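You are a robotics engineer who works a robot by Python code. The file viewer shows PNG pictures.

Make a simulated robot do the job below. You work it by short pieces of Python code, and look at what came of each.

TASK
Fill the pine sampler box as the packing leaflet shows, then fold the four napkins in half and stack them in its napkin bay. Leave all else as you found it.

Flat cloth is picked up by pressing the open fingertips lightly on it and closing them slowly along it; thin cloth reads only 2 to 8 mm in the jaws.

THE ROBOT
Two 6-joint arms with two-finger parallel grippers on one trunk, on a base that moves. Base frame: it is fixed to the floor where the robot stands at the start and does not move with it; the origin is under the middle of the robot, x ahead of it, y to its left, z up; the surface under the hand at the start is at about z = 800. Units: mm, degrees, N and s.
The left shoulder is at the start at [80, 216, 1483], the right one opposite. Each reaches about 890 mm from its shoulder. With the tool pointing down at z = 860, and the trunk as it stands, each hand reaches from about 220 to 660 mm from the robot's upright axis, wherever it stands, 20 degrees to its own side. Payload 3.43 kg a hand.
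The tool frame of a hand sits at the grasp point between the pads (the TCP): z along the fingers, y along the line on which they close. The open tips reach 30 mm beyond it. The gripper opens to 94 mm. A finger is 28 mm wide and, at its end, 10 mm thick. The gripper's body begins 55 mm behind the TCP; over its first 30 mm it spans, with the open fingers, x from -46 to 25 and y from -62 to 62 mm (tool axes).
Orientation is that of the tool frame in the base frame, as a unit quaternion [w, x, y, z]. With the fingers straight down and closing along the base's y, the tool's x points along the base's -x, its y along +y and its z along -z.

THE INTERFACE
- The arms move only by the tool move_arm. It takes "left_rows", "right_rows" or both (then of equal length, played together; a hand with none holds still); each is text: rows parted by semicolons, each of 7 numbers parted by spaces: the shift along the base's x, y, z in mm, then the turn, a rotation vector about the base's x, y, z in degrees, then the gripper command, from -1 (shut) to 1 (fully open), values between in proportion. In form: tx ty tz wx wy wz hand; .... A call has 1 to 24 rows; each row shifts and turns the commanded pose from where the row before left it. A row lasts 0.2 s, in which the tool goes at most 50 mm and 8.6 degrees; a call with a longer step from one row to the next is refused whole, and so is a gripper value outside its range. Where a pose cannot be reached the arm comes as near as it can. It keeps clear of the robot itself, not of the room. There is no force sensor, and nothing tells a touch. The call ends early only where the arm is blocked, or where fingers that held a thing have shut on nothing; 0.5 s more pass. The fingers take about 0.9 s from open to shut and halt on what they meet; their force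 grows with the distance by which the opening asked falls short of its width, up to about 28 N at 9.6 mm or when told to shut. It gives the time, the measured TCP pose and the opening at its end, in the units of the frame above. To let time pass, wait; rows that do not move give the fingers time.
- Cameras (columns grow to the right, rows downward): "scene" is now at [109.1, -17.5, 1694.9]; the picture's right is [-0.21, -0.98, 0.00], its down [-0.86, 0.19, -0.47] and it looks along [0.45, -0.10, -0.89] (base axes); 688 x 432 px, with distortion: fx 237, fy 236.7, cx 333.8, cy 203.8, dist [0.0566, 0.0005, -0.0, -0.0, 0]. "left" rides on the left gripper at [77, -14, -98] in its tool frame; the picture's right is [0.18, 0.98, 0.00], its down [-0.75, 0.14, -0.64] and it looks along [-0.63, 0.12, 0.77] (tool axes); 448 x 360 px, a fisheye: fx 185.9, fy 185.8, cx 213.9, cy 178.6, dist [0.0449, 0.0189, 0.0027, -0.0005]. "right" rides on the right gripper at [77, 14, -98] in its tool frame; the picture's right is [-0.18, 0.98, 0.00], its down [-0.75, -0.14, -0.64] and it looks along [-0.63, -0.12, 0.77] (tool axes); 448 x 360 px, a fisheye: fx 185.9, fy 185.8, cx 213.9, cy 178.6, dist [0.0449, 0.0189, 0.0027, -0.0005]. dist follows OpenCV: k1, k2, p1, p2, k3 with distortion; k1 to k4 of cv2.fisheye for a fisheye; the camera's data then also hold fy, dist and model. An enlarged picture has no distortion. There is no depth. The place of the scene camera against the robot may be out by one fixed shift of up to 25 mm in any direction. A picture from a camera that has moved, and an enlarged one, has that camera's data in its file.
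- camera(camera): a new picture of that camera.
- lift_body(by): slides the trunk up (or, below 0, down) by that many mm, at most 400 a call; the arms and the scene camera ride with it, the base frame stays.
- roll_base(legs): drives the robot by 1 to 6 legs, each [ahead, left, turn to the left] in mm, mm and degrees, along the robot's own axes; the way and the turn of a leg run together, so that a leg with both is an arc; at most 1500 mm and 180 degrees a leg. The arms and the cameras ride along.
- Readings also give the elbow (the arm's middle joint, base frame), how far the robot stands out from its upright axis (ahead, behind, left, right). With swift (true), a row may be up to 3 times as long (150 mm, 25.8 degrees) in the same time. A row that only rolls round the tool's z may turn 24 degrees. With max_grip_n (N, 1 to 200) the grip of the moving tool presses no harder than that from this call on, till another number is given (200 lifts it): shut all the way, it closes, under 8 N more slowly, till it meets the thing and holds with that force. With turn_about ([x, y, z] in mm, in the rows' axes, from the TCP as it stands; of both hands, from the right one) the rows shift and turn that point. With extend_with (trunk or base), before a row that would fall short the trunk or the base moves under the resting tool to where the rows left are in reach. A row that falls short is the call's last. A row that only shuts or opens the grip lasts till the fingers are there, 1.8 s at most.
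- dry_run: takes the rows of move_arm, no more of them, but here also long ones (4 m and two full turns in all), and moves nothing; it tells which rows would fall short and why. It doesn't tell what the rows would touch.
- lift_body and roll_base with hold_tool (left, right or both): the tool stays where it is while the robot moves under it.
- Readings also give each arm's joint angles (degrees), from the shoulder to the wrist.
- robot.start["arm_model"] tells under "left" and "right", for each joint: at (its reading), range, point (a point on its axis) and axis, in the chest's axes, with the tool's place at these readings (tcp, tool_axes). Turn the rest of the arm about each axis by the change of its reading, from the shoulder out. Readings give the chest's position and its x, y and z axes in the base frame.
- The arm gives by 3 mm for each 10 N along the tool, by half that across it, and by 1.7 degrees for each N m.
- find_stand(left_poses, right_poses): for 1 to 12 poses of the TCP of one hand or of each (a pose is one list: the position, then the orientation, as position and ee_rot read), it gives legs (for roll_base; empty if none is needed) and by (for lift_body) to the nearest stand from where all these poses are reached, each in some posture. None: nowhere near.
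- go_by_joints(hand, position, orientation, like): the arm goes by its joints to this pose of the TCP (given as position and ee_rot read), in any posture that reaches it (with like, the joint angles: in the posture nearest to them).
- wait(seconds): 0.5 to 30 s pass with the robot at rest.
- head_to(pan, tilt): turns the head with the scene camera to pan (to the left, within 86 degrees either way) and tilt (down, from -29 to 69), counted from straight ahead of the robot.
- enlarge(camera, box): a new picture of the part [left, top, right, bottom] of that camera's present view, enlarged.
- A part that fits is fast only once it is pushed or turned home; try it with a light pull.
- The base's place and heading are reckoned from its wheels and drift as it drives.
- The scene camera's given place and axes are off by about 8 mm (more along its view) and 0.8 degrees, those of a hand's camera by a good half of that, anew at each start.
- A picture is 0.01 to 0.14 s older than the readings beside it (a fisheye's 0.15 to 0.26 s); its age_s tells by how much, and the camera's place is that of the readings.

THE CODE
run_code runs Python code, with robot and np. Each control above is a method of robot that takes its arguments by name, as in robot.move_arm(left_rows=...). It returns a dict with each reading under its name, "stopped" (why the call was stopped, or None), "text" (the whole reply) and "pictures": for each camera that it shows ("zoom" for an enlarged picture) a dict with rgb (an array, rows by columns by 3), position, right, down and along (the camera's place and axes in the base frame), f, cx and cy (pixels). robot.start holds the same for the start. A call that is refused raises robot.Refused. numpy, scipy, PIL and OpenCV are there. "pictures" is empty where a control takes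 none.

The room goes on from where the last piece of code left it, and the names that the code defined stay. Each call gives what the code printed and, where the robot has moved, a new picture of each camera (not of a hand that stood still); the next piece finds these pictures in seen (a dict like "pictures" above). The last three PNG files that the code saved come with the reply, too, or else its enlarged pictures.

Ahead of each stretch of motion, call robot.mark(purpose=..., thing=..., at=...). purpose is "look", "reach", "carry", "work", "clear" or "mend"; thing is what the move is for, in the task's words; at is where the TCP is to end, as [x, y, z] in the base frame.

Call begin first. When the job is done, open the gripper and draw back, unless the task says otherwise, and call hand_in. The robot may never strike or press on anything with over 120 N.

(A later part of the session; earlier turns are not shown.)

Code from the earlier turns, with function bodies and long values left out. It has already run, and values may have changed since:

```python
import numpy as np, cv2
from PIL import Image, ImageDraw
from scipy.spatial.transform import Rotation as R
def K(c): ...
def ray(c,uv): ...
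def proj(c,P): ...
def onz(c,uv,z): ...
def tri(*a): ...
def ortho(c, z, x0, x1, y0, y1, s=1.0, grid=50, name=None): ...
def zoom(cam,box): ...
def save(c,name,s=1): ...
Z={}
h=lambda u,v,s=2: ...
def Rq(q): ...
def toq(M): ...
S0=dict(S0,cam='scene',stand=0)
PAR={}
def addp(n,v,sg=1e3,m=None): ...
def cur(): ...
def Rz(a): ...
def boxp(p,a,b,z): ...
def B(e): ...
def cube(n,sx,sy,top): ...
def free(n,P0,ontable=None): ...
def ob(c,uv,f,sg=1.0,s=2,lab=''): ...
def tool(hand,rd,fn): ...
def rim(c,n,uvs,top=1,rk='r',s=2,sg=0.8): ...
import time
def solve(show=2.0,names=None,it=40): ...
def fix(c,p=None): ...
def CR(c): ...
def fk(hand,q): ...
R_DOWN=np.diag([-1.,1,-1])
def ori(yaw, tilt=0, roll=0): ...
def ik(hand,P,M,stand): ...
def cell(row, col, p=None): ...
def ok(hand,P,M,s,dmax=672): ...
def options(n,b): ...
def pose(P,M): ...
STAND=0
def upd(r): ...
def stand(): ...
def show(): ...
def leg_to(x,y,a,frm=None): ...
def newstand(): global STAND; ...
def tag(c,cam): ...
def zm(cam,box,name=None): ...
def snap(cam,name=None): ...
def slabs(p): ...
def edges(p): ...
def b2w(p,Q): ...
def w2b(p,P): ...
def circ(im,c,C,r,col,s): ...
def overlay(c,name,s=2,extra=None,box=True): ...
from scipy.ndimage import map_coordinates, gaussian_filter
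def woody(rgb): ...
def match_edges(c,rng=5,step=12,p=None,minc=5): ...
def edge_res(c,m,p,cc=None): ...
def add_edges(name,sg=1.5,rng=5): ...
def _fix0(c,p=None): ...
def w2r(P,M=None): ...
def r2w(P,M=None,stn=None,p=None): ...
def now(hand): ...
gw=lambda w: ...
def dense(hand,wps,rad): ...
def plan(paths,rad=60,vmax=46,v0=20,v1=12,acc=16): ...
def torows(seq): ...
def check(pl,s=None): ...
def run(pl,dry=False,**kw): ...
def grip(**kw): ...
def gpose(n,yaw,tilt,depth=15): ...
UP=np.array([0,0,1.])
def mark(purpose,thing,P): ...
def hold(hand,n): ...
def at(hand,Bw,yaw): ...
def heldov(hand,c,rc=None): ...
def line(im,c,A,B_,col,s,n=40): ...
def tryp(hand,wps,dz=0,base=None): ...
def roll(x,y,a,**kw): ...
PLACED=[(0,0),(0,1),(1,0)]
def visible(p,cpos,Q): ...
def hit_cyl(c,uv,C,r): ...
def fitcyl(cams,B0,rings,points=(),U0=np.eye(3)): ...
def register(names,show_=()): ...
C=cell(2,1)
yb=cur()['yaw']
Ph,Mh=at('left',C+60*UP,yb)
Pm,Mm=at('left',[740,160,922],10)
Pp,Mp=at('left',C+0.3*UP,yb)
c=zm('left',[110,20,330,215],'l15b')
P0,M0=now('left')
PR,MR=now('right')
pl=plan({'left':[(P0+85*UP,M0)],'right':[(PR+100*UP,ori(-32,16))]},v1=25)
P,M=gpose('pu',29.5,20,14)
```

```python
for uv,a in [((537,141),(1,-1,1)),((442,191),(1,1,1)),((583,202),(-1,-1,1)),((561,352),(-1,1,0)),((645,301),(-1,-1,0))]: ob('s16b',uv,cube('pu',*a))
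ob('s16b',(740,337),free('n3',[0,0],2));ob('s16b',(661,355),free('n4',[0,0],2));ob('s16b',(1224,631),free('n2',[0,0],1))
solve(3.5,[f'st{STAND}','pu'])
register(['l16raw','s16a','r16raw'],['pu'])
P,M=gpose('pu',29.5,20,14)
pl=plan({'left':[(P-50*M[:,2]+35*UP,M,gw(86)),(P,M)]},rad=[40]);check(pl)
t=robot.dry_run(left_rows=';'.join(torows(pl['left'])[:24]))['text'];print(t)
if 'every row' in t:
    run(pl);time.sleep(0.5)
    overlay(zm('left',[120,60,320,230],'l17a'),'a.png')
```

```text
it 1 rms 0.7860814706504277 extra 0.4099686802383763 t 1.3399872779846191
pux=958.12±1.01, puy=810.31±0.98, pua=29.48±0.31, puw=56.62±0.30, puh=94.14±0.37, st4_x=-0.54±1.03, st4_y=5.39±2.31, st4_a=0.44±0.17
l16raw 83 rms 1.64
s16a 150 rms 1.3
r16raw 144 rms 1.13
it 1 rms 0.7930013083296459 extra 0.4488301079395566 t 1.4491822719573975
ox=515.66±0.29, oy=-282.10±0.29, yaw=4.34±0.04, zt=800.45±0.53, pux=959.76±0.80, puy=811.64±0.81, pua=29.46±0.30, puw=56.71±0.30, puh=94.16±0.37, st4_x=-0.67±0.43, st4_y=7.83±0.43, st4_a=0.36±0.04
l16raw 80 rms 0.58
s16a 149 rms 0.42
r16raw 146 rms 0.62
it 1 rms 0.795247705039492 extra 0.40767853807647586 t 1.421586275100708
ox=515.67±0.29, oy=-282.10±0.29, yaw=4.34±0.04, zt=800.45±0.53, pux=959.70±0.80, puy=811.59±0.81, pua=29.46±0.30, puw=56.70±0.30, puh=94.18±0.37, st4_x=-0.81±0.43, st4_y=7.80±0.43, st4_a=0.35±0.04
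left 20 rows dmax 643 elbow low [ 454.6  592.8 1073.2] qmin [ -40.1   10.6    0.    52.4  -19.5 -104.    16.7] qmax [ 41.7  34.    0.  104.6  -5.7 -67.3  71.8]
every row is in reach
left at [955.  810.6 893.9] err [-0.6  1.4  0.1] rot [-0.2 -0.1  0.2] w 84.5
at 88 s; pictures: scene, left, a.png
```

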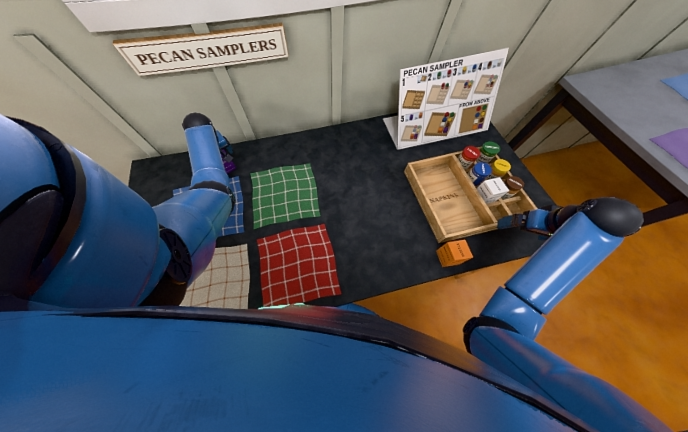

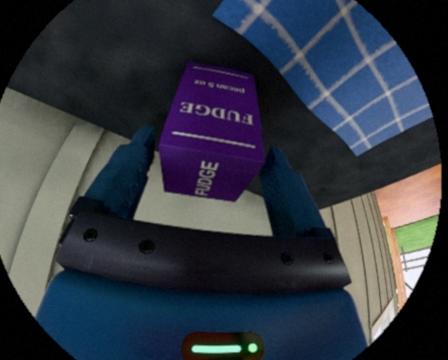

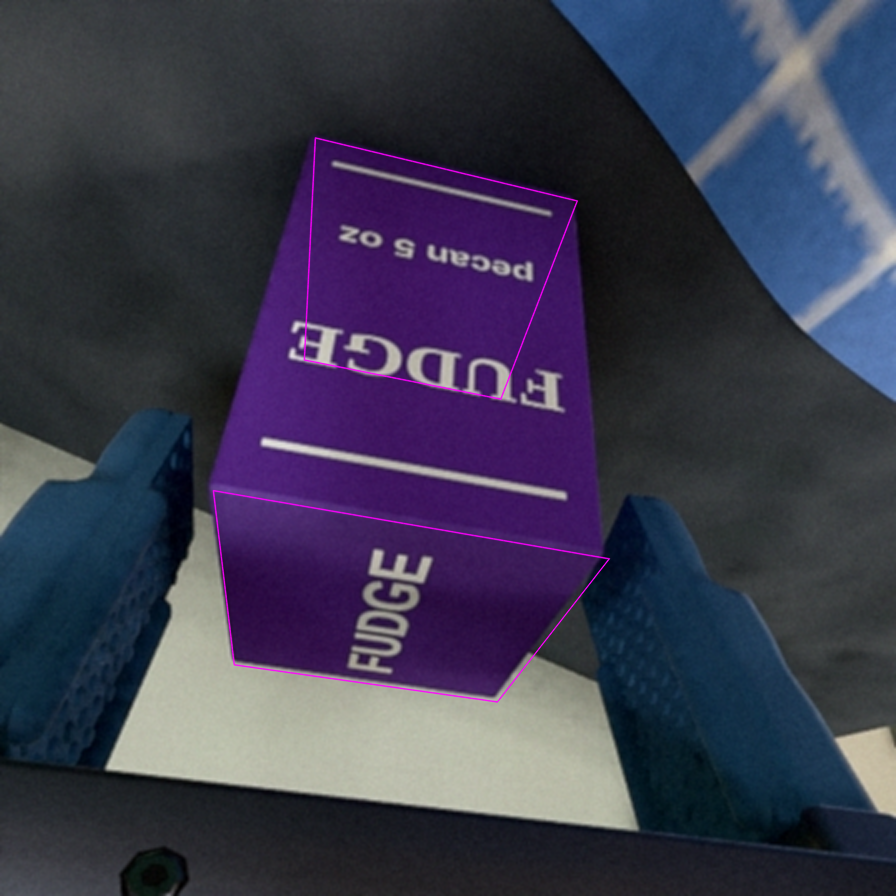

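```python
zm('scene',[225,150,360,315],'s17a')
for uv,a in [((211,488),(-1,-1,1)),((604,555),(-1,1,1)),((233,660),(1,-1,1)),((493,697),(1,1,1)),((314,138),(-1,-1,0)),((574,200),(-1,1,0))]: ob('l17a',uv,cube('pu',*a))
solve(3.5,[f'st{STAND}','pu'])
def wstand():
    x,y,a,z=stand();P,M=r2w([x,y,0],Rz(a));return (P[0],P[1],np.degrees(np.arctan2(M[1,0],M[0,0])),z)
def rel(P,M,frm):
    x,y,a,_=wstand();Q=Rz(a-frm[2]);return Q@(np.array(P)-[frm[0],frm[1],0])+[x,y,0],Q@M
grip(left=-1,max_grip_n=16);hold('left','pu')
SB=(135,45,-13)
C=cell(3,0);yb=cur()['yaw']
print(tryp('left',[at('left',[600,-100,935],yb),at('left',C+110*UP,yb),at('left',C,yb)],0,SB))
P0,M0=now('left');Pm,Mm=rel(*at('left',[610,-80,935],yb),SB)
pl=plan({'left':[(P0+90*UP+[-15,-8,0],M0),(Pm,Mm)]},rad=[60],v1=25);check(pl);print(Pm)
mark('carry','purple fudge carton',at('left',C,yb)[0]);run(pl)
roll(*SB);time.sleep(0.5)
snap('left','l18raw');snap('right','r18raw');zm('scene',[290,140,480,290],'s18a')
overlay(Z['l18raw'],'a.png');overlay(Z['s18a'],'b.png')
```

```text
it 1 rms 0.788740965791358 extra 0.40850391956950083 t 1.3158268928527832
pux=959.92±0.67, puy=811.47±0.55, pua=29.47±0.21, puw=56.52±0.24, puh=93.91±0.28, st4_x=-0.90±0.37, st4_y=7.74±0.39, st4_a=0.37±0.03
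{'left': 60.5}
bottom in tool [27.2 -1.2 90.3]
every row is in reach
left 18 rows dmax 642 elbow low [ 425.2  603.5 1065.6] qmin [ -36.6    5.6    0.    52.8  -16.9 -109.4   16.3] qmax [ 41.7  33.9   0.  117.1  -5.6 -67.5  46.6]
[ 608.5  251.9 1029.2]
left at [ 608.5  251.2 1028.2] err [-0.1 -0.6 -1. ] rot [ 0.1 -0.3  0.1] w 60.5
[121.0, 37.7, -13.8]
at 98 s; pictures: scene, right, left, a.png, b.png
```

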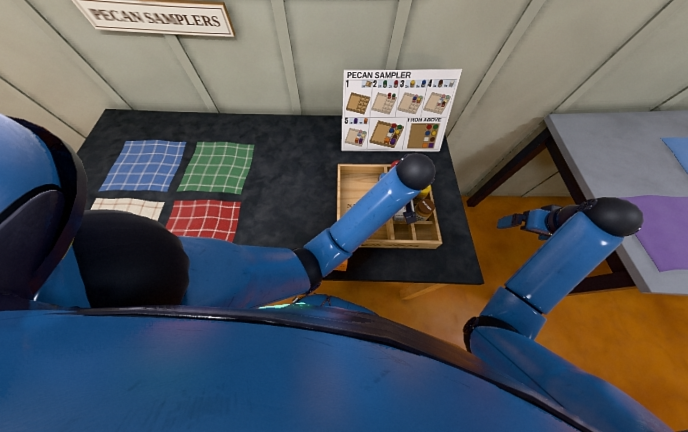

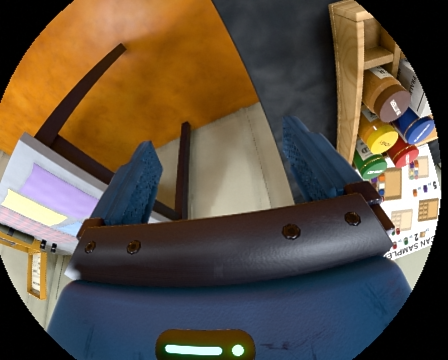

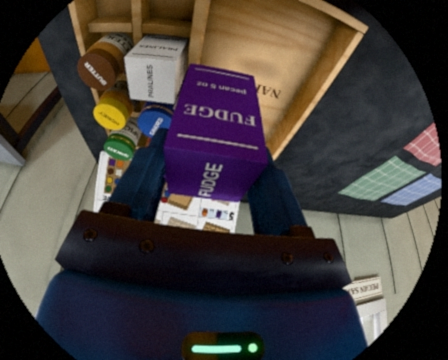

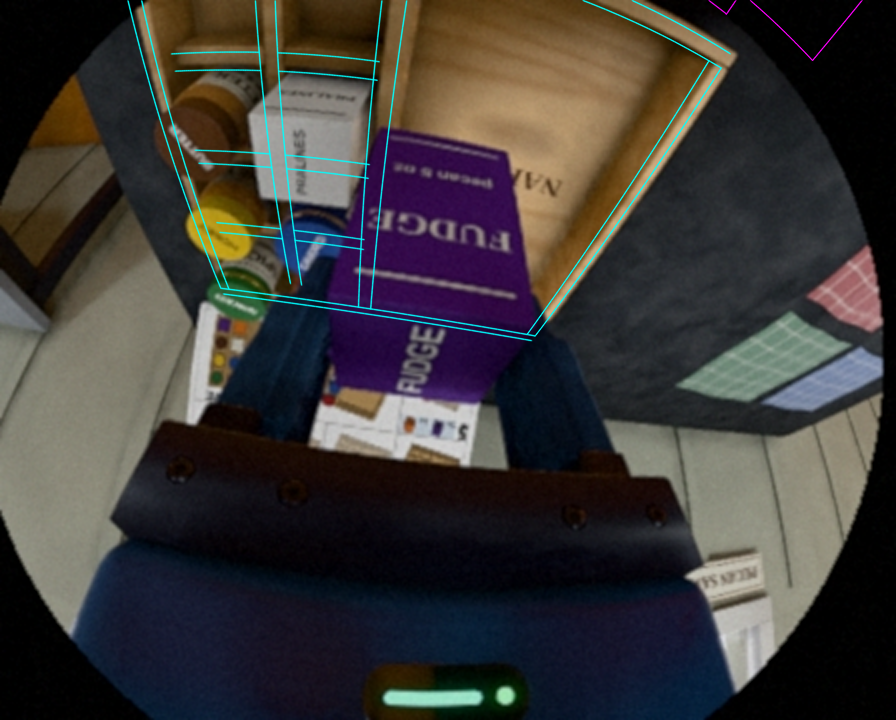

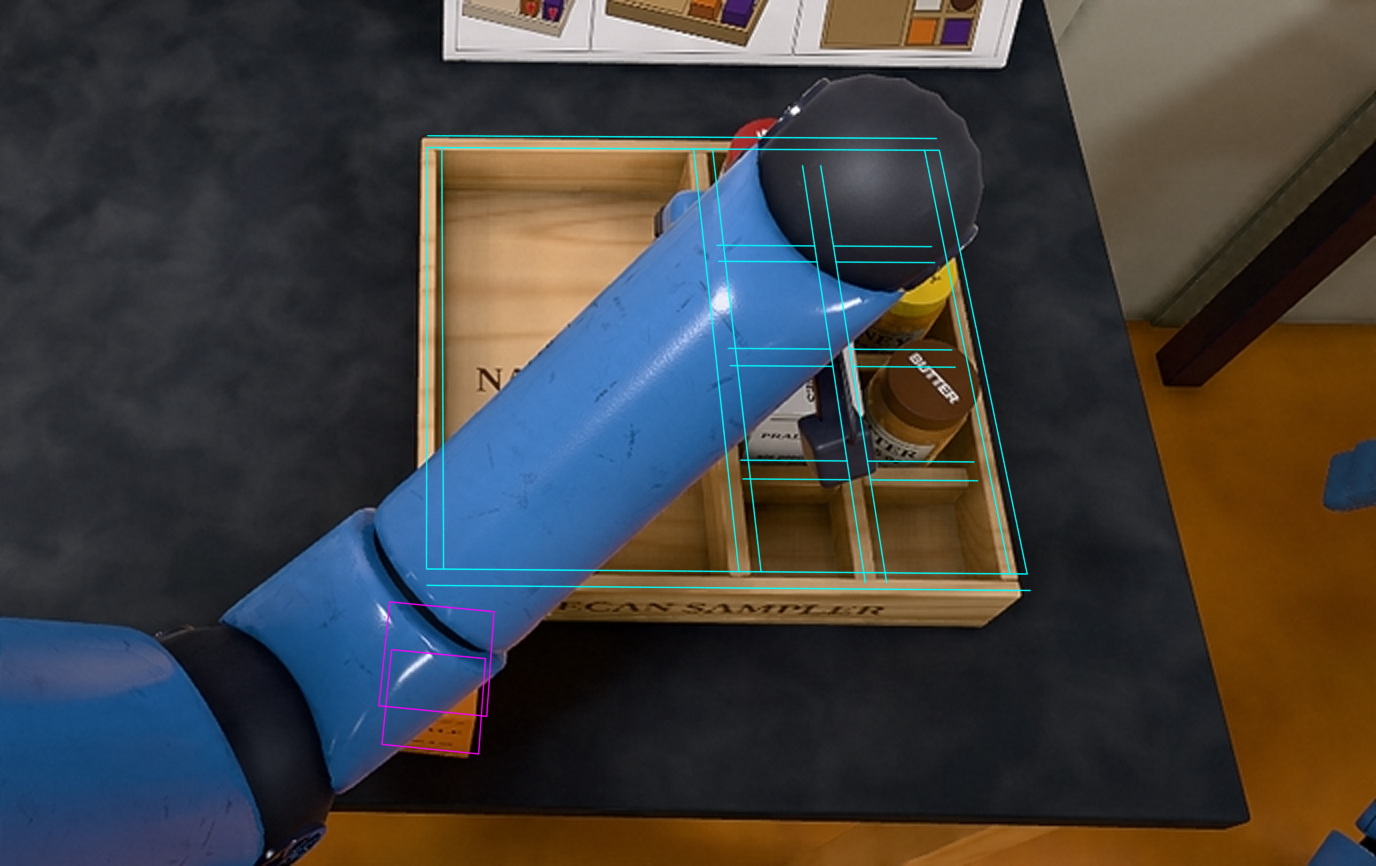

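```python
def coarse(names,span=18,step=2,angs=(-1,-0.5,0,0.5,1)):
    p=cur();k=f'st{STAND}';best=[];E=edges(p);data=[]
    for n in names:
        c=Z[n];cc=fix(c,p);img=c['rgb'].astype(float);G=gaussian_filter(img.mean(2)*(0.3+0.7*woody(img)),1.0);A=[];Bq=[]
        for i,(a,b) in enumerate(E):
            m=max(2,int(np.linalg.norm(b-a)/12));Q=a+((np.arange(m)+.5)/m)[:,None]*(b-a);inw=E[i^1][0]-a;inw/=np.linalg.norm(inw)
            v=visible(p,cc['position'],Q)&visible(p,cc['position'],Q-2*inw+[0,0,.5]);A+=list(Q[v]+2*inw);Bq+=list(Q[v]-2*inw)
        data.append((c,G,b2w(p,A),b2w(p,Bq)))
    for da in angs:
      for dx in np.arange(-span,span+.1,step):
        for dy in np.arange(-span,span+.1,step):
            q=dict(p);q[k+'_x']+=dx;q[k+'_y']+=dy;q[k+'_a']+=da;sc=0
            for c,G,A,Bq in data:
                cc=_fix0(c,q);ua=proj(cc,A);ub=proj(cc,Bq);okk=(ua>2).all(1)&(ua[:,0]<G.shape[1]-3)&(ua[:,1]<G.shape[0]-3)&((A-cc['position'])@CR(cc)[2]>10)
                d=map_coordinates(G,ua[okk].T[::-1],order=1,mode='nearest')-map_coordinates(G,ub[okk].T[::-1],order=1,mode='nearest');sc+=np.clip(d,-30,30).sum()
            best.append((sc,dx,dy,da))
    sc,dx,dy,da=max(best);print('coarse',round(sc),dx,dy,da)
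    PAR[k+'_x'][0]+=dx;PAR[k+'_y'][0]+=dy;PAR[k+'_a'][0]+=da
def register(names,show_=(),co=True):
    if co: coarse(names)
    for rng in (4,3):
        for n in names: add_edges(n,rng=rng)
        solve(3.5,['zt','o','yaw',f'st{STAND}',*show_])
register(['l18raw','s18a','r18raw'],['br'])
overlay(Z['s18a'],'b.png')
C=cell(3,0);yb=cur()['yaw'];Ph,Mh=at('left',C+60*UP,yb)
pl=plan({'left':[(Ph+60*UP,Mh),(Ph,Mh)]},rad=[40]);check(pl);run(pl);time.sleep(0.5)
c=zm('left',[110,20,330,215],'l19a');overlay(c,'a.png',extra=heldov('left',c,(3,0)))
```

```text
coarse 9260 2.0 -8.0 0.5
l18raw 89 rms 0.61
s18a 160 rms 0.79
r18raw 59 rms 0.62
it 1 rms 0.7876950311023209 extra 0.4056545958174842 t 1.4920790195465088
ox=515.88±0.28, oy=-282.17±0.28, yaw=4.34±0.04, zt=800.32±0.50, brx=437.74±0.27, bry=53.92±0.30, bra=-0.69±0.21, brw=56.92±0.29, brh=93.36±0.90, st5_x=4.69±0.32, st5_y=-0.13±0.70, st5_a=0.73±0.08
l18raw 89 rms 0.58
s18a 159 rms 0.3
r18raw 58 rms 0.54
it 1 rms 0.7881525791963256 extra 0.40207278666773244 t 1.5112082958221436
ox=515.89±0.28, oy=-282.19±0.28, yaw=4.34±0.04, zt=800.30±0.50, brx=437.74±0.27, bry=53.92±0.30, bra=-0.69±0.21, brw=56.92±0.29, brh=93.35±0.90, st5_x=4.69±0.33, st5_y=-0.17±0.71, st5_a=0.73±0.08
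left 8 rows dmax 587 elbow low [ 336.2  126.9 1083.5] qmin [ -51.1   15.6    0.    74.4  -18.9 -109.    45.9] qmax [-35.7  29.2   0.  106.5 -17.1 -95.   65.6]
left at [ 550.1 -235.3  965. ] err [0.1 1.4 0.3] rot [-0.1  0.2 -0. ] w 60.5
bottom - cell (box axes) [-0.1  1.3 60.3]
at 100 s; pictures: scene, left, b.png, a.png
```

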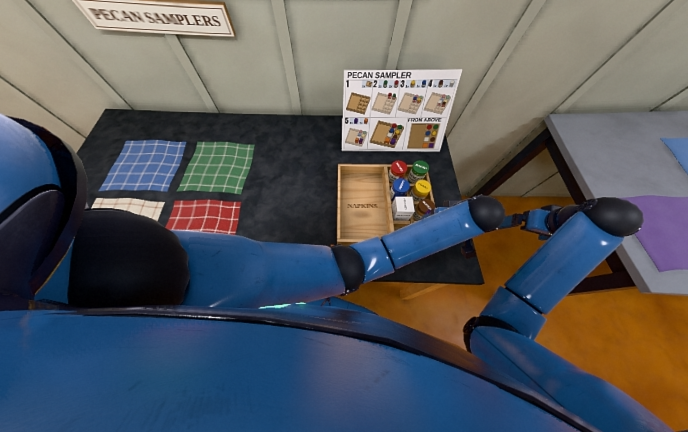

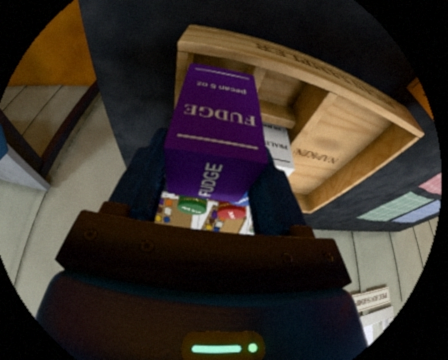

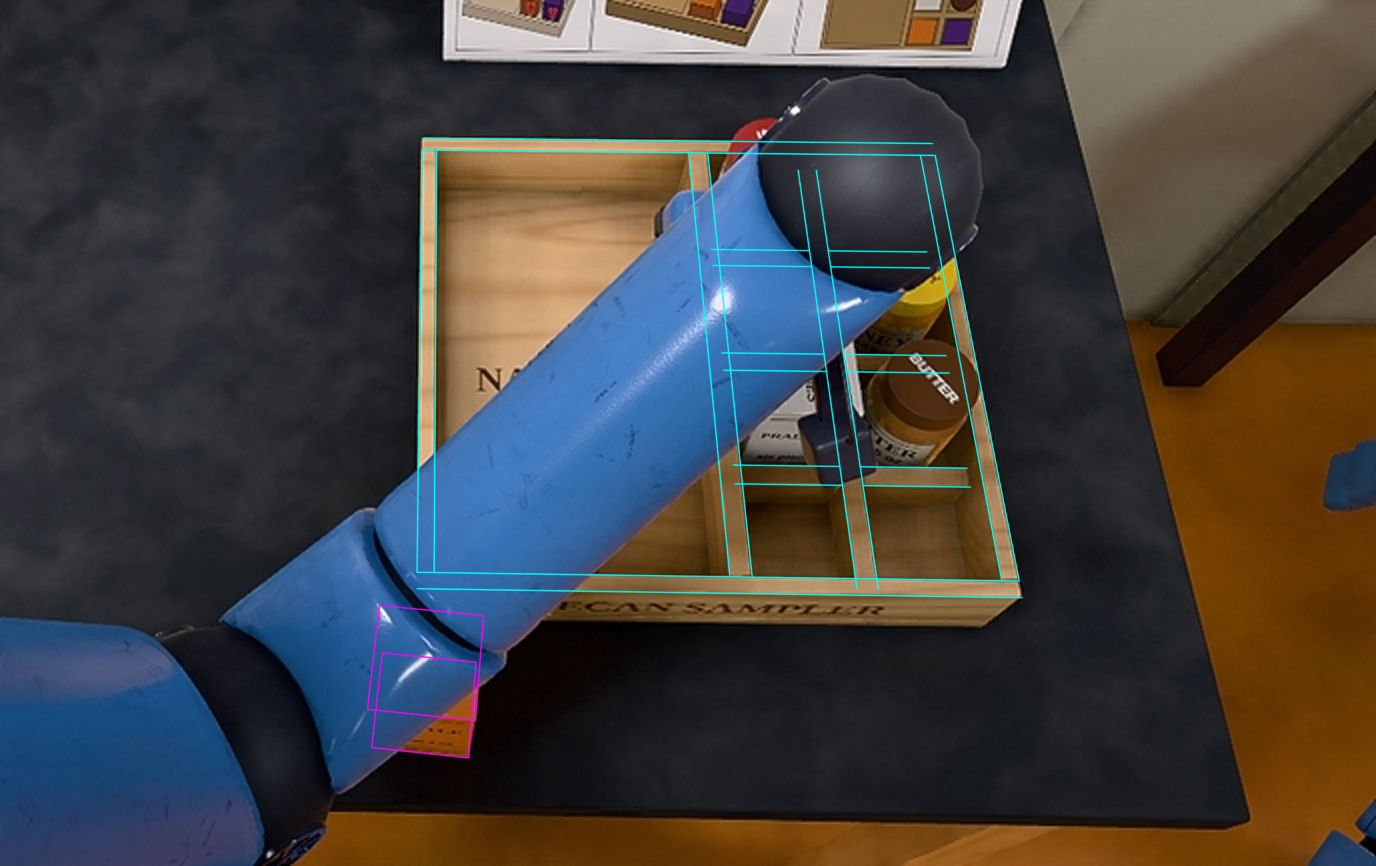

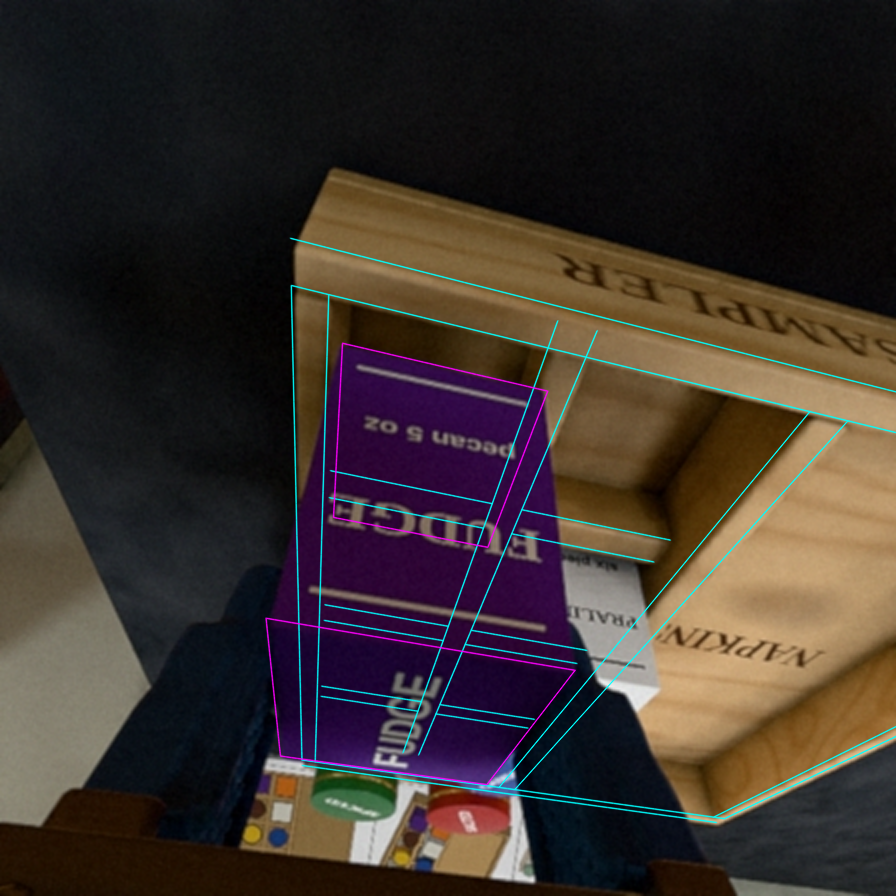

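```python
add_edges('l19a',rng=3);solve(3.5,['o','yaw',f'st{STAND}'])
C=cell(3,0);yb=cur()['yaw'];Pp,Mp=at('left',C+0.3*UP,yb)
run(plan({'left':[(Pp,Mp)]},vmax=22,v0=12,v1=6));time.sleep(0.4)
c=zm('left',[110,20,330,215],'l19b');overlay(c,'a.png',extra=heldov('left',c,(3,0)))
for t in (8,12,16,20):
    P,M=gpose('br',-0.7,t,7);M2=ori(yb,t);P2=cell(3,1)+86*UP-14*M2[:,2]
    print(t,ik('left',*w2r(P+85*UP,M),stand())[0],ik('left',*w2r(P2+110*UP,M2),stand())[0],tryp('left',[(Pp+85*UP,Mp),(P+80*UP,M),(P,M),(P+90*UP,M),(P2+105*UP,M2),(P2,M2)]))
```

```text
l19a 70 rms 1.58
it 1 rms 0.7905534429356335 extra 0.4090624248678361 t 1.5608623027801514
ox=515.54±0.26, oy=-281.74±0.26, yaw=4.35±0.04, st5_x=4.45±0.29, st5_y=-0.14±0.59, st5_a=0.71±0.07
left at [ 549.2 -236.5  905.9] err [-0.4 -0.2  0.2] rot [ 0.1 -0.3 -0. ] w 60.5
bottom - cell (box axes) [ 0.1 -0.1  0.5]
8 [ -35.4  -15.3    0.   135.1   -6.5 -114.3   44.9] [ -42.6   23.2    0.    95.5   -7.6 -114.5   56.6] left hand would fall short: row 5 (row 5: joint 5 at its end (1 is at the shoulder); short by 230.0 mm and 5.0 degrees; another posture of the arm reaches the last pose; with extend_with the robot looks for a place from which the rows are in reach)
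12 [ -38.3  -17.1    0.   136.1   -9.9 -110.9   46.5] [ -44.2   21.9    0.    97.   -11.4 -112.7   56.6] every row is in reach
16 [ -41.3  -19.     0.   136.7  -13.5 -107.6   48.5] [ -45.8   20.7    0.    98.2  -15.3 -110.8   56.8] every row is in reach
20 [ -44.6  -20.8    0.   137.1  -17.2 -104.4   50.9] [ -47.5   19.5    0.    99.1  -19.1 -108.8   57.1] every row is in reach
at 101 s; pictures: scene, left, a.png
```

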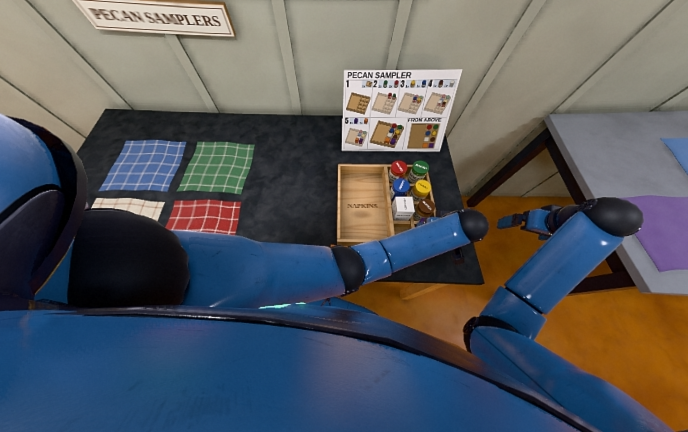

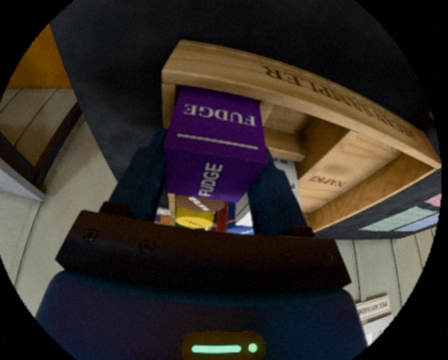

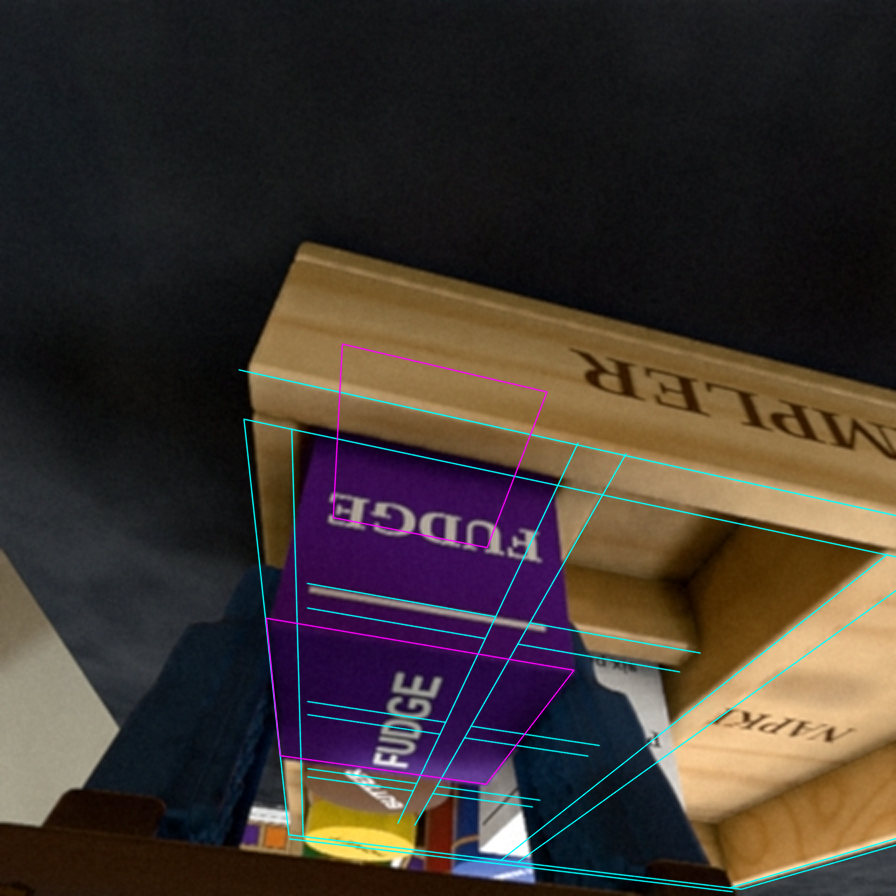

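```python
PLACED.append((3,0))
P0,M0=now('left');mark('clear','purple fudge carton',P0);grip(left=gw(69))
P,M=gpose('br',-0.7,15,6);P0,M0=now('left')
pl=plan({'left':[(P0+85*UP,M0,gw(69)),(P+80*UP,M,gw(86)),(P,M)]},rad=[42,42]);check(pl)
mark('reach','orange brittle carton',P);run(pl);time.sleep(0.5)
overlay(zm('left',[120,50,320,230],'l20a'),'a.png')
overlay(zm('scene',[290,140,480,290],'s20a'),'b.png')
```

```text
{'left': 69.4}
left 13 rows dmax 616 elbow low [ 245.1  235.9 1058.5] qmin [ -51.2  -21.9    0.    64.2  -18.8 -109.9   49.4] qmax [-40.6  28.3   0.  132.3 -11.9 -85.1  69. ]
left at [433.   54.4 901.6] err [-0.8  0.5 -0.2] rot [-0.2 -0.2  0.1] w 86.9
at 105 s; pictures: scene, left, a.png, b.png
```

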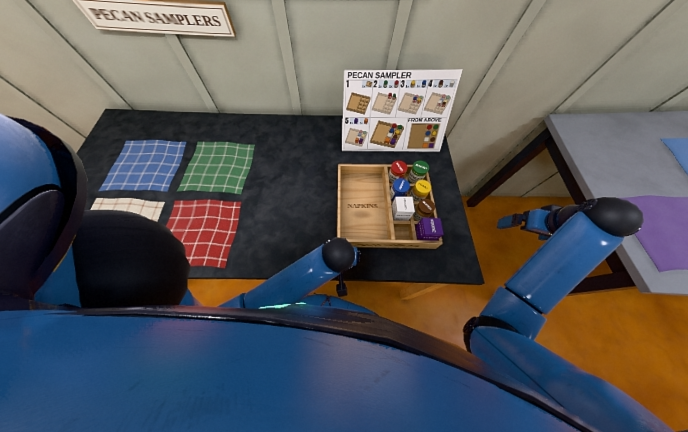

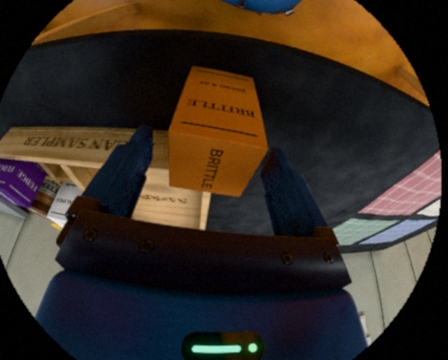

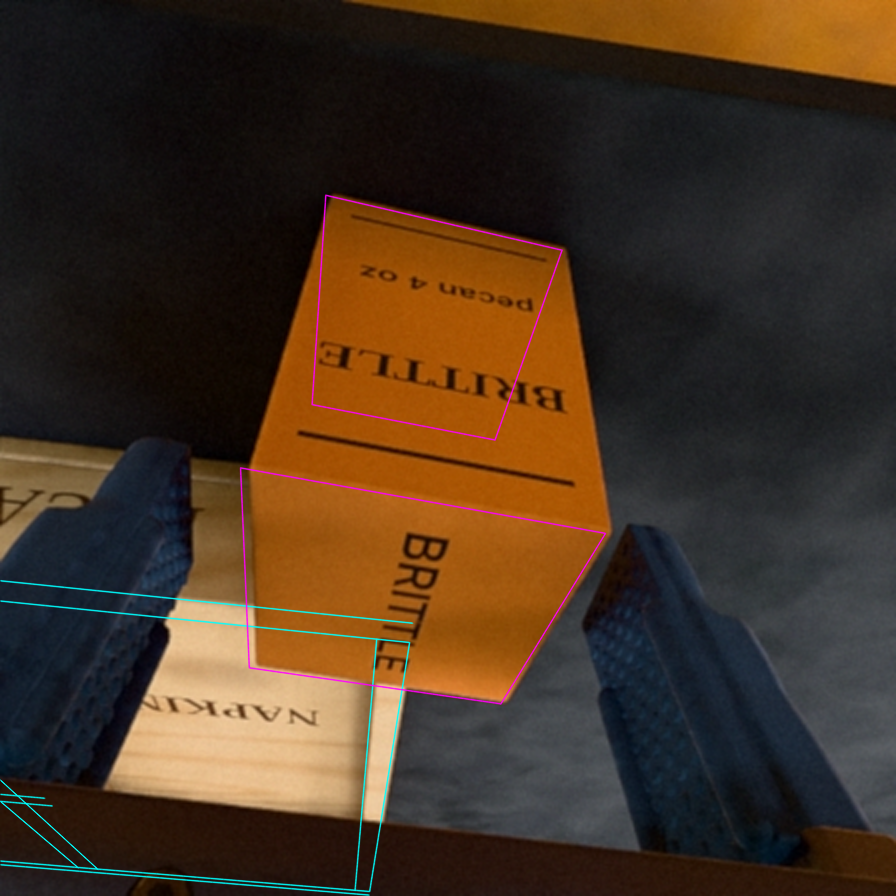

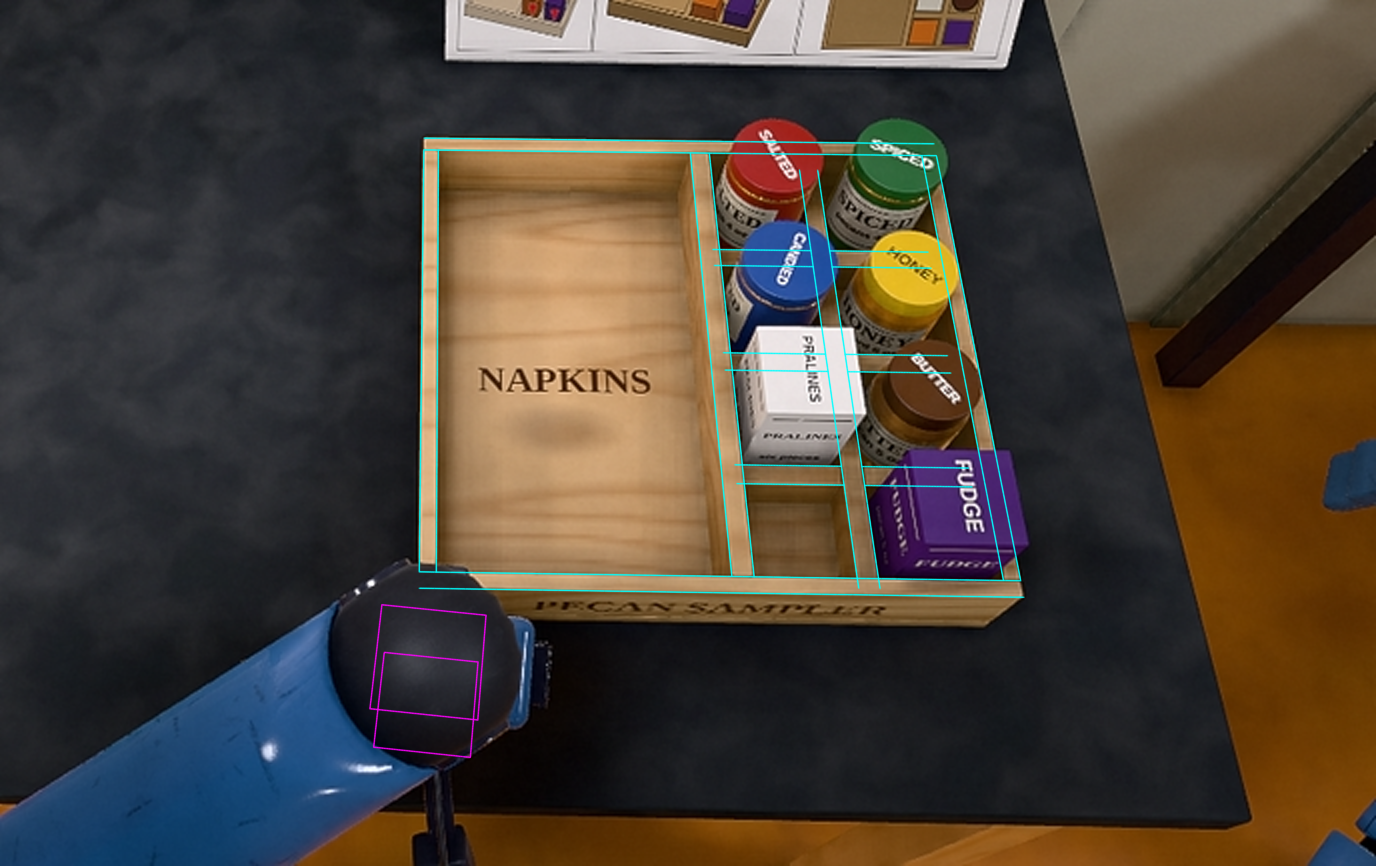

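```python
zm('scene',[85,125,275,280],'s20n')
grip(left=-1,max_grip_n=16);hold('left','br')
P0,M0=now('left');C=cell(3,1);yb=cur()['yaw'];Ph,Mh=at('left',C+60*UP,yb)
pl=plan({'left':[(P0+92*UP,M0),(Ph+25*UP,Mh),(Ph,Mh)]},rad=[28,25]);check(pl)
mark('carry','orange brittle carton',at('left',C,yb)[0]);run(pl);time.sleep(0.5)
c=zm('left',[110,20,330,215],'l21a');overlay(c,'a.png',extra=heldov('left',c,(3,1)))
```

```text
{'left': 56.4}
bottom in tool [22.1  0.2 99.6]
left 10 rows dmax 524 elbow low [ 244.4  236.4 1058.5] qmin [ -45.6  -22.1    0.    92.7  -14.2 -112.7   48.8] qmax [-40.9  18.8   0.  135.4 -12.1 -92.3  58.8]
left at [ 544.8 -158.5  971.9] err [ 0.7  0.3 -1.3] rot [ 0.   0.5 -0.1] w 56.2
bottom - cell (box axes) [-0.1  0.3 58.7]
at 109 s; pictures: scene, left, a.png
```

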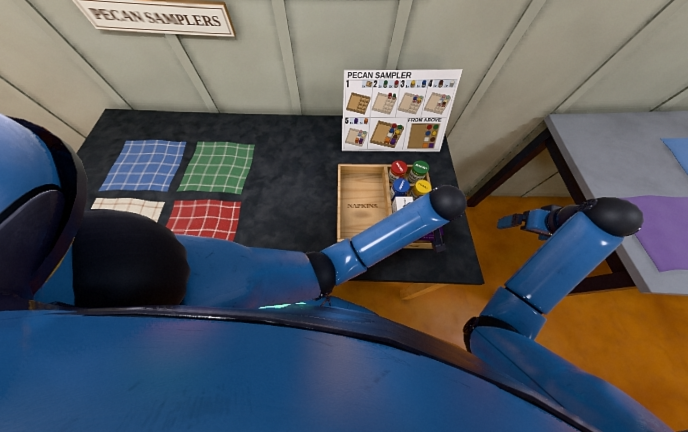

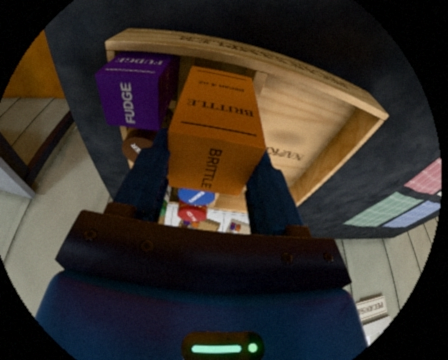

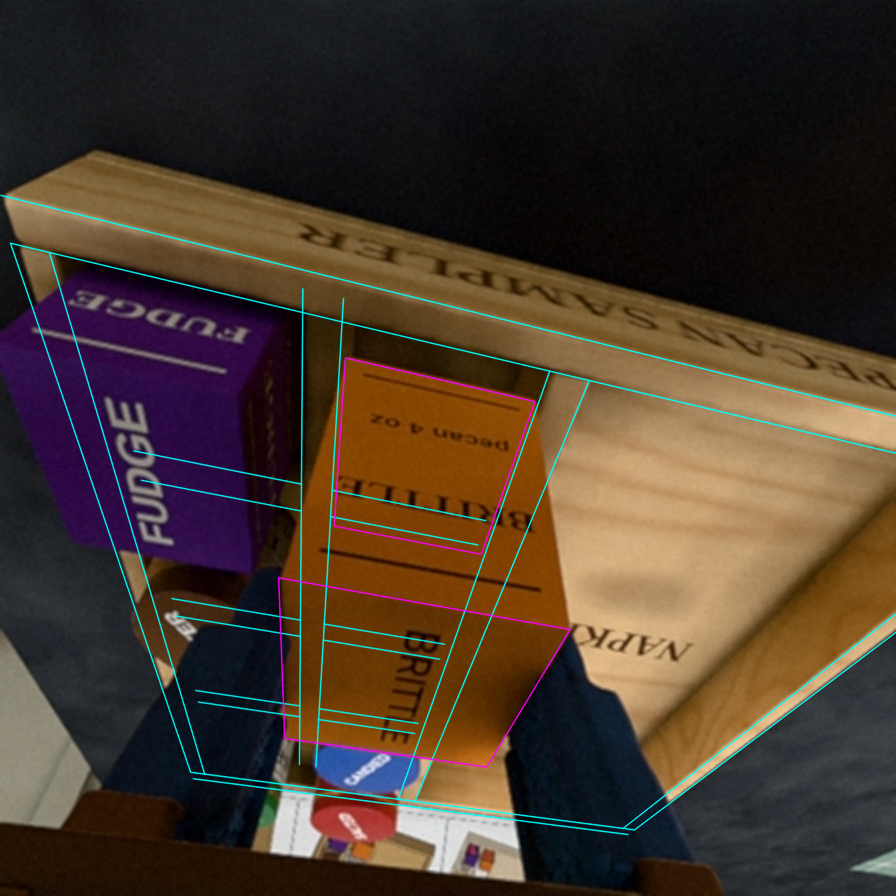

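```python
Pp,Mp=at('left',C+0.3*UP,yb)
run(plan({'left':[(Pp,Mp)]},vmax=22,v0=12,v1=6));time.sleep(0.4)
c=zm('left',[110,20,330,215],'l21b');overlay(c,'a.png',extra=heldov('left',c,(3,1)))
ortho(fix(Z['s20n']),802,330,1000,400,1080,1.3,50,'b.png')
ortho(fix(S0),802,330,1000,400,1080,1.3,50,'c.png')
```

```text
left at [ 544.6 -158.6  914.1] err [0.5 0.2 0.6] rot [-0.4 -0.  -0.1] w 56.2
bottom - cell (box axes) [ 0.4 -0.6  0.9]
at 110 s; pictures: scene, left, a.png, b.png, c.png
```

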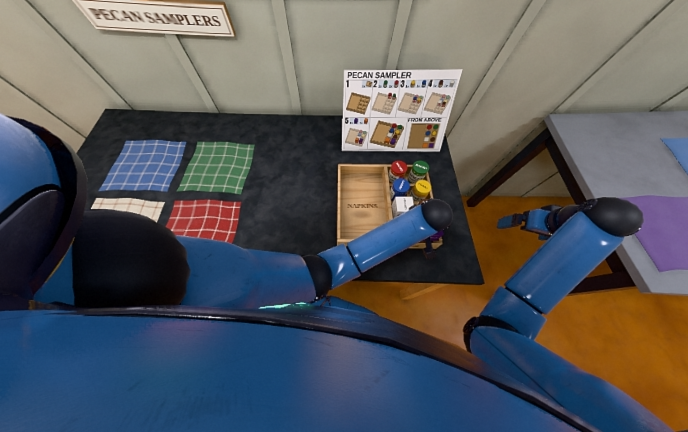

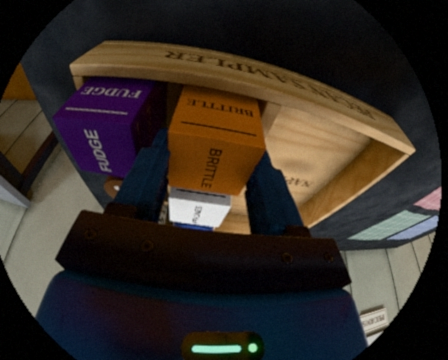

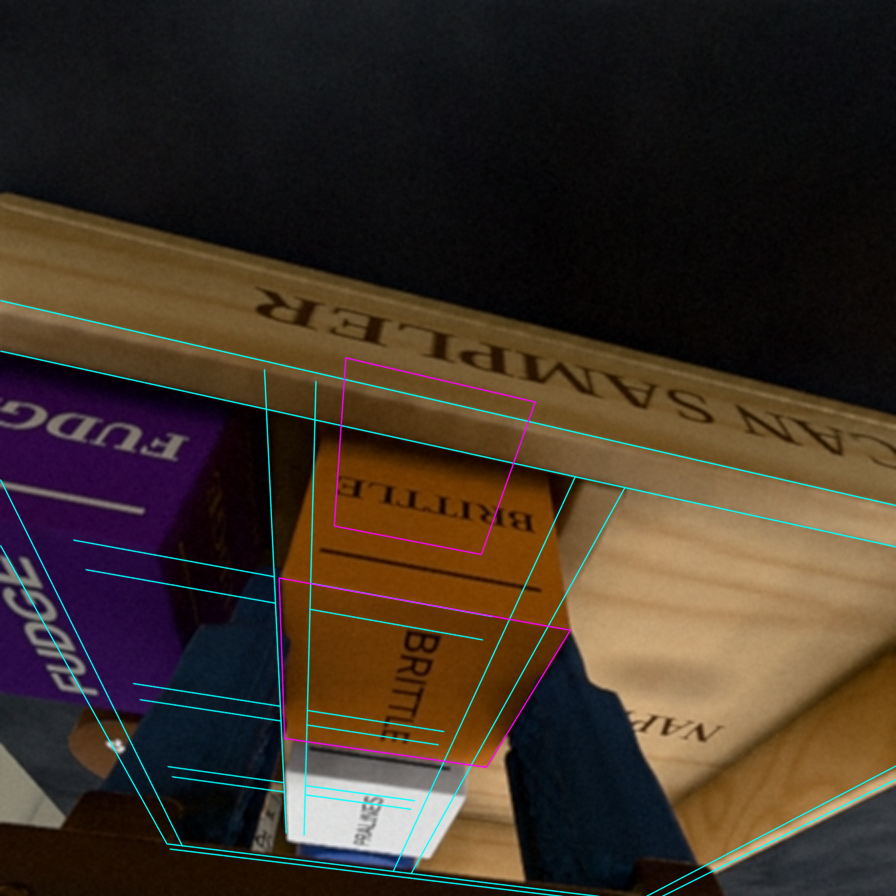

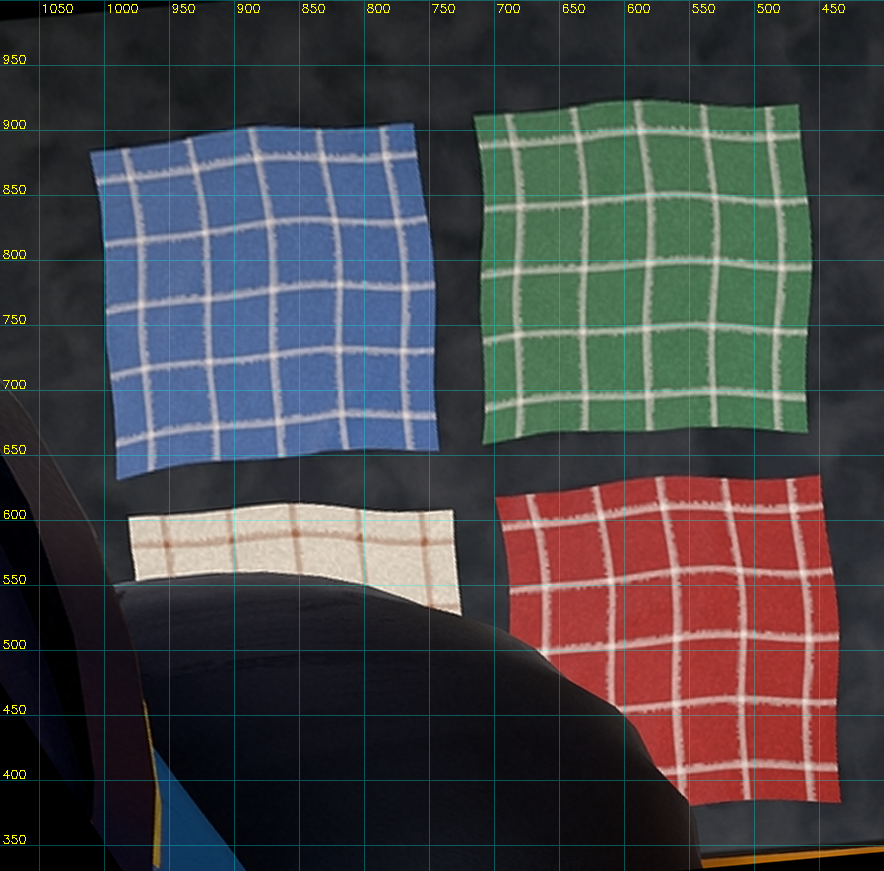

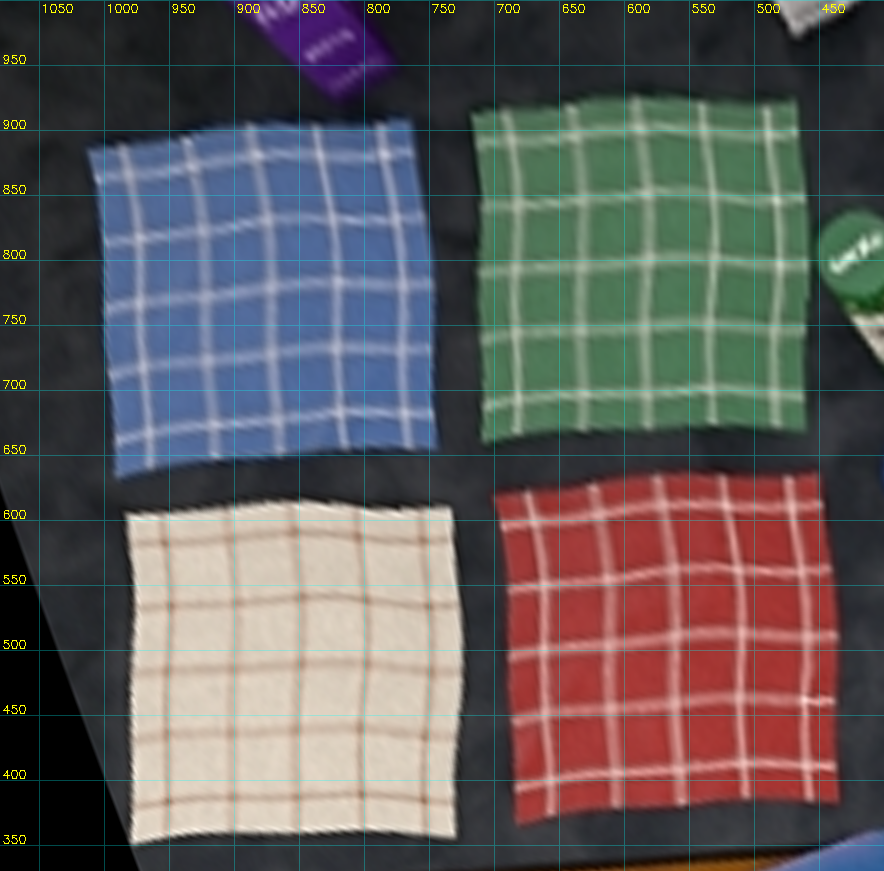

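```python
PLACED.append((3,1))
def pair(v):  # v: tips' centre x,y,z, yaw, lean, half span, grip
    F=Rz(v[3])@R.from_euler('y',-v[4],degrees=True).as_matrix();o={}
    for hd,sg in (('left',1),('right',-1)):
        M=F@Rz(-90*sg)@R_DOWN;o[hd]=(np.array(v[:3],float)+Rz(v[3])@[0,sg*v[5],0]-30*M[:,2],M,v[6])
    return o
def try2(vs,base=None,cz=None):
    seq={hd:[now(hd)+(1,)] for hd in ('left','right')}
    for v in vs:
        for hd,(P,M,g) in pair(v).items():
            if cz: P=P+(stand()[3]-cz)*UP
            if base is not None: P,M=rel(P,M,base)
            seq[hd].append((P,M,1))
    return robot.dry_run(**{hd+'_rows':';'.join(torows(s)) for hd,s in seq.items()})['text'][:420]
def info(v,base,cz):
    return [(lambda q:(None if q[0] is None else q[0][[0,1,3,4,5,6]].round().astype(int).tolist(),round(q[1])))(ik(hd,P,M,(*base,cz))) for hd,(P,M,g) in pair(v).items()]
p=cur();yb=p['yaw']
def bay(b,z,lean=30,half=82,g=-1,a=159): return [*boxp(cur(),a,b,0)[:2],z,cur()['yaw']-90,lean,half,g]
NAP={'green':(797,583,2),'red':(506,563,3.7),'cream':(489,849,1),'blue':(777,872,4.8)}
for n,b in [('green',(175,520,6)),('red',(20,480,8)),('cream',(10,720,12)),('blue',(170,690,12))]:
    x,y,a=NAP[n];print(n,info([x,y,800,a,0,82,0],b,1363),info([x,y,860,a,0,82,0],b,1363))
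for b in [(180,420,-45),(180,400,-40),(180,450,-55)]:
    print(b,info(bay(195,985),b,1363),info(bay(195,910),b,1363),info(bay(280,820),b,1363))
x,y,a=NAP['green']
print(try2([[x,y,950,a,0,82,0],[x,y,860,a,0,82,0],[x,y,800,a,0,82,0],[x-40,y,985,a,30,82,0]],(175,520,6),1363))
print('foot',onz(fix(S0),[(376,264),(388,232)],0),onz(fix(Z['s20a']),[h(800,865)],0))
sc=snap('scene');save(zm('scene',[0,100,300,330]),'a.png',2)
Image.fromarray(cv2.resize(S0['rgb'][270:400,0:220],None,fx=5,fy=5,interpolation=cv2.INTER_CUBIC)).save('b.png')
```

```text
green [([-14, 39, 46, 0, -84, -80], 656), ([-14, 35, 51, 0, -87, -72], 645)] [([-14, 37, 59, 0, -96, -80], 628), ([-14, 35, 64, 0, -98, -72], 617)]
red [([-16, 13, 87, 0, -100, -78], 546), ([-20, 12, 87, 0, -100, -66], 543)] [([-16, 14, 96, 0, -110, -78], 512), ([-20, 14, 96, 0, -110, -66], 509)]
cream [([-14, 14, 85, 0, -99, -87], 553), ([-22, 12, 88, 0, -100, -57], 542)] [([-14, 16, 94, 0, -109, -87], 519), ([-22, 14, 97, 0, -110, -57], 508)]
blue [([-8, 39, 45, 0, -84, -89], 656), ([-19, 40, 43, 0, -83, -64], 660)] [([-8, 37, 59, 0, -96, -89], 628), ([-19, 38, 57, 0, -96, -64], 632)]
(180, 420, -45) [([-9, 42, 68, 15, -84, -120], 606), ([-25, 31, 87, -28, -103, -34], 544)] [([-9, 40, 58, 16, -72, -123], 632), ([-25, 28, 79, -27, -93, -29], 573)] [([-4, 26, 65, 19, -68, -131], 613), ([-34, 22, 72, -29, -86, -15], 594)]
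(180, 400, -40) [([-13, 42, 67, 16, -83, -121], 610), ([-22, 27, 94, -29, -107, -34], 519)] [([-13, 41, 56, 17, -72, -124], 635), ([-22, 23, 86, -28, -96, -28], 549)] [([-8, 27, 64, 19, -67, -132], 617), ([-32, 18, 78, -29, -89, -13], 575)]
(180, 450, -55) [([1, 39, 73, 15, -86, -119], 593), ([-32, 39, 73, -26, -96, -34], 593)] [([1, 37, 63, 16, -74, -122], 619), ([-32, 37, 63, -26, -85, -29], 619)] [([6, 23, 70, 19, -69, -129], 601), ([-40, 30, 58, -29, -79, -16], 631)]
every row is in reach
foot [[ 429.6 -373.     0. ]
 [ 638.7 -529.8    0. ]] [[ 491.6 -370.5    0. ]]
at 110 s; pictures: scene, a.png, b.png
```

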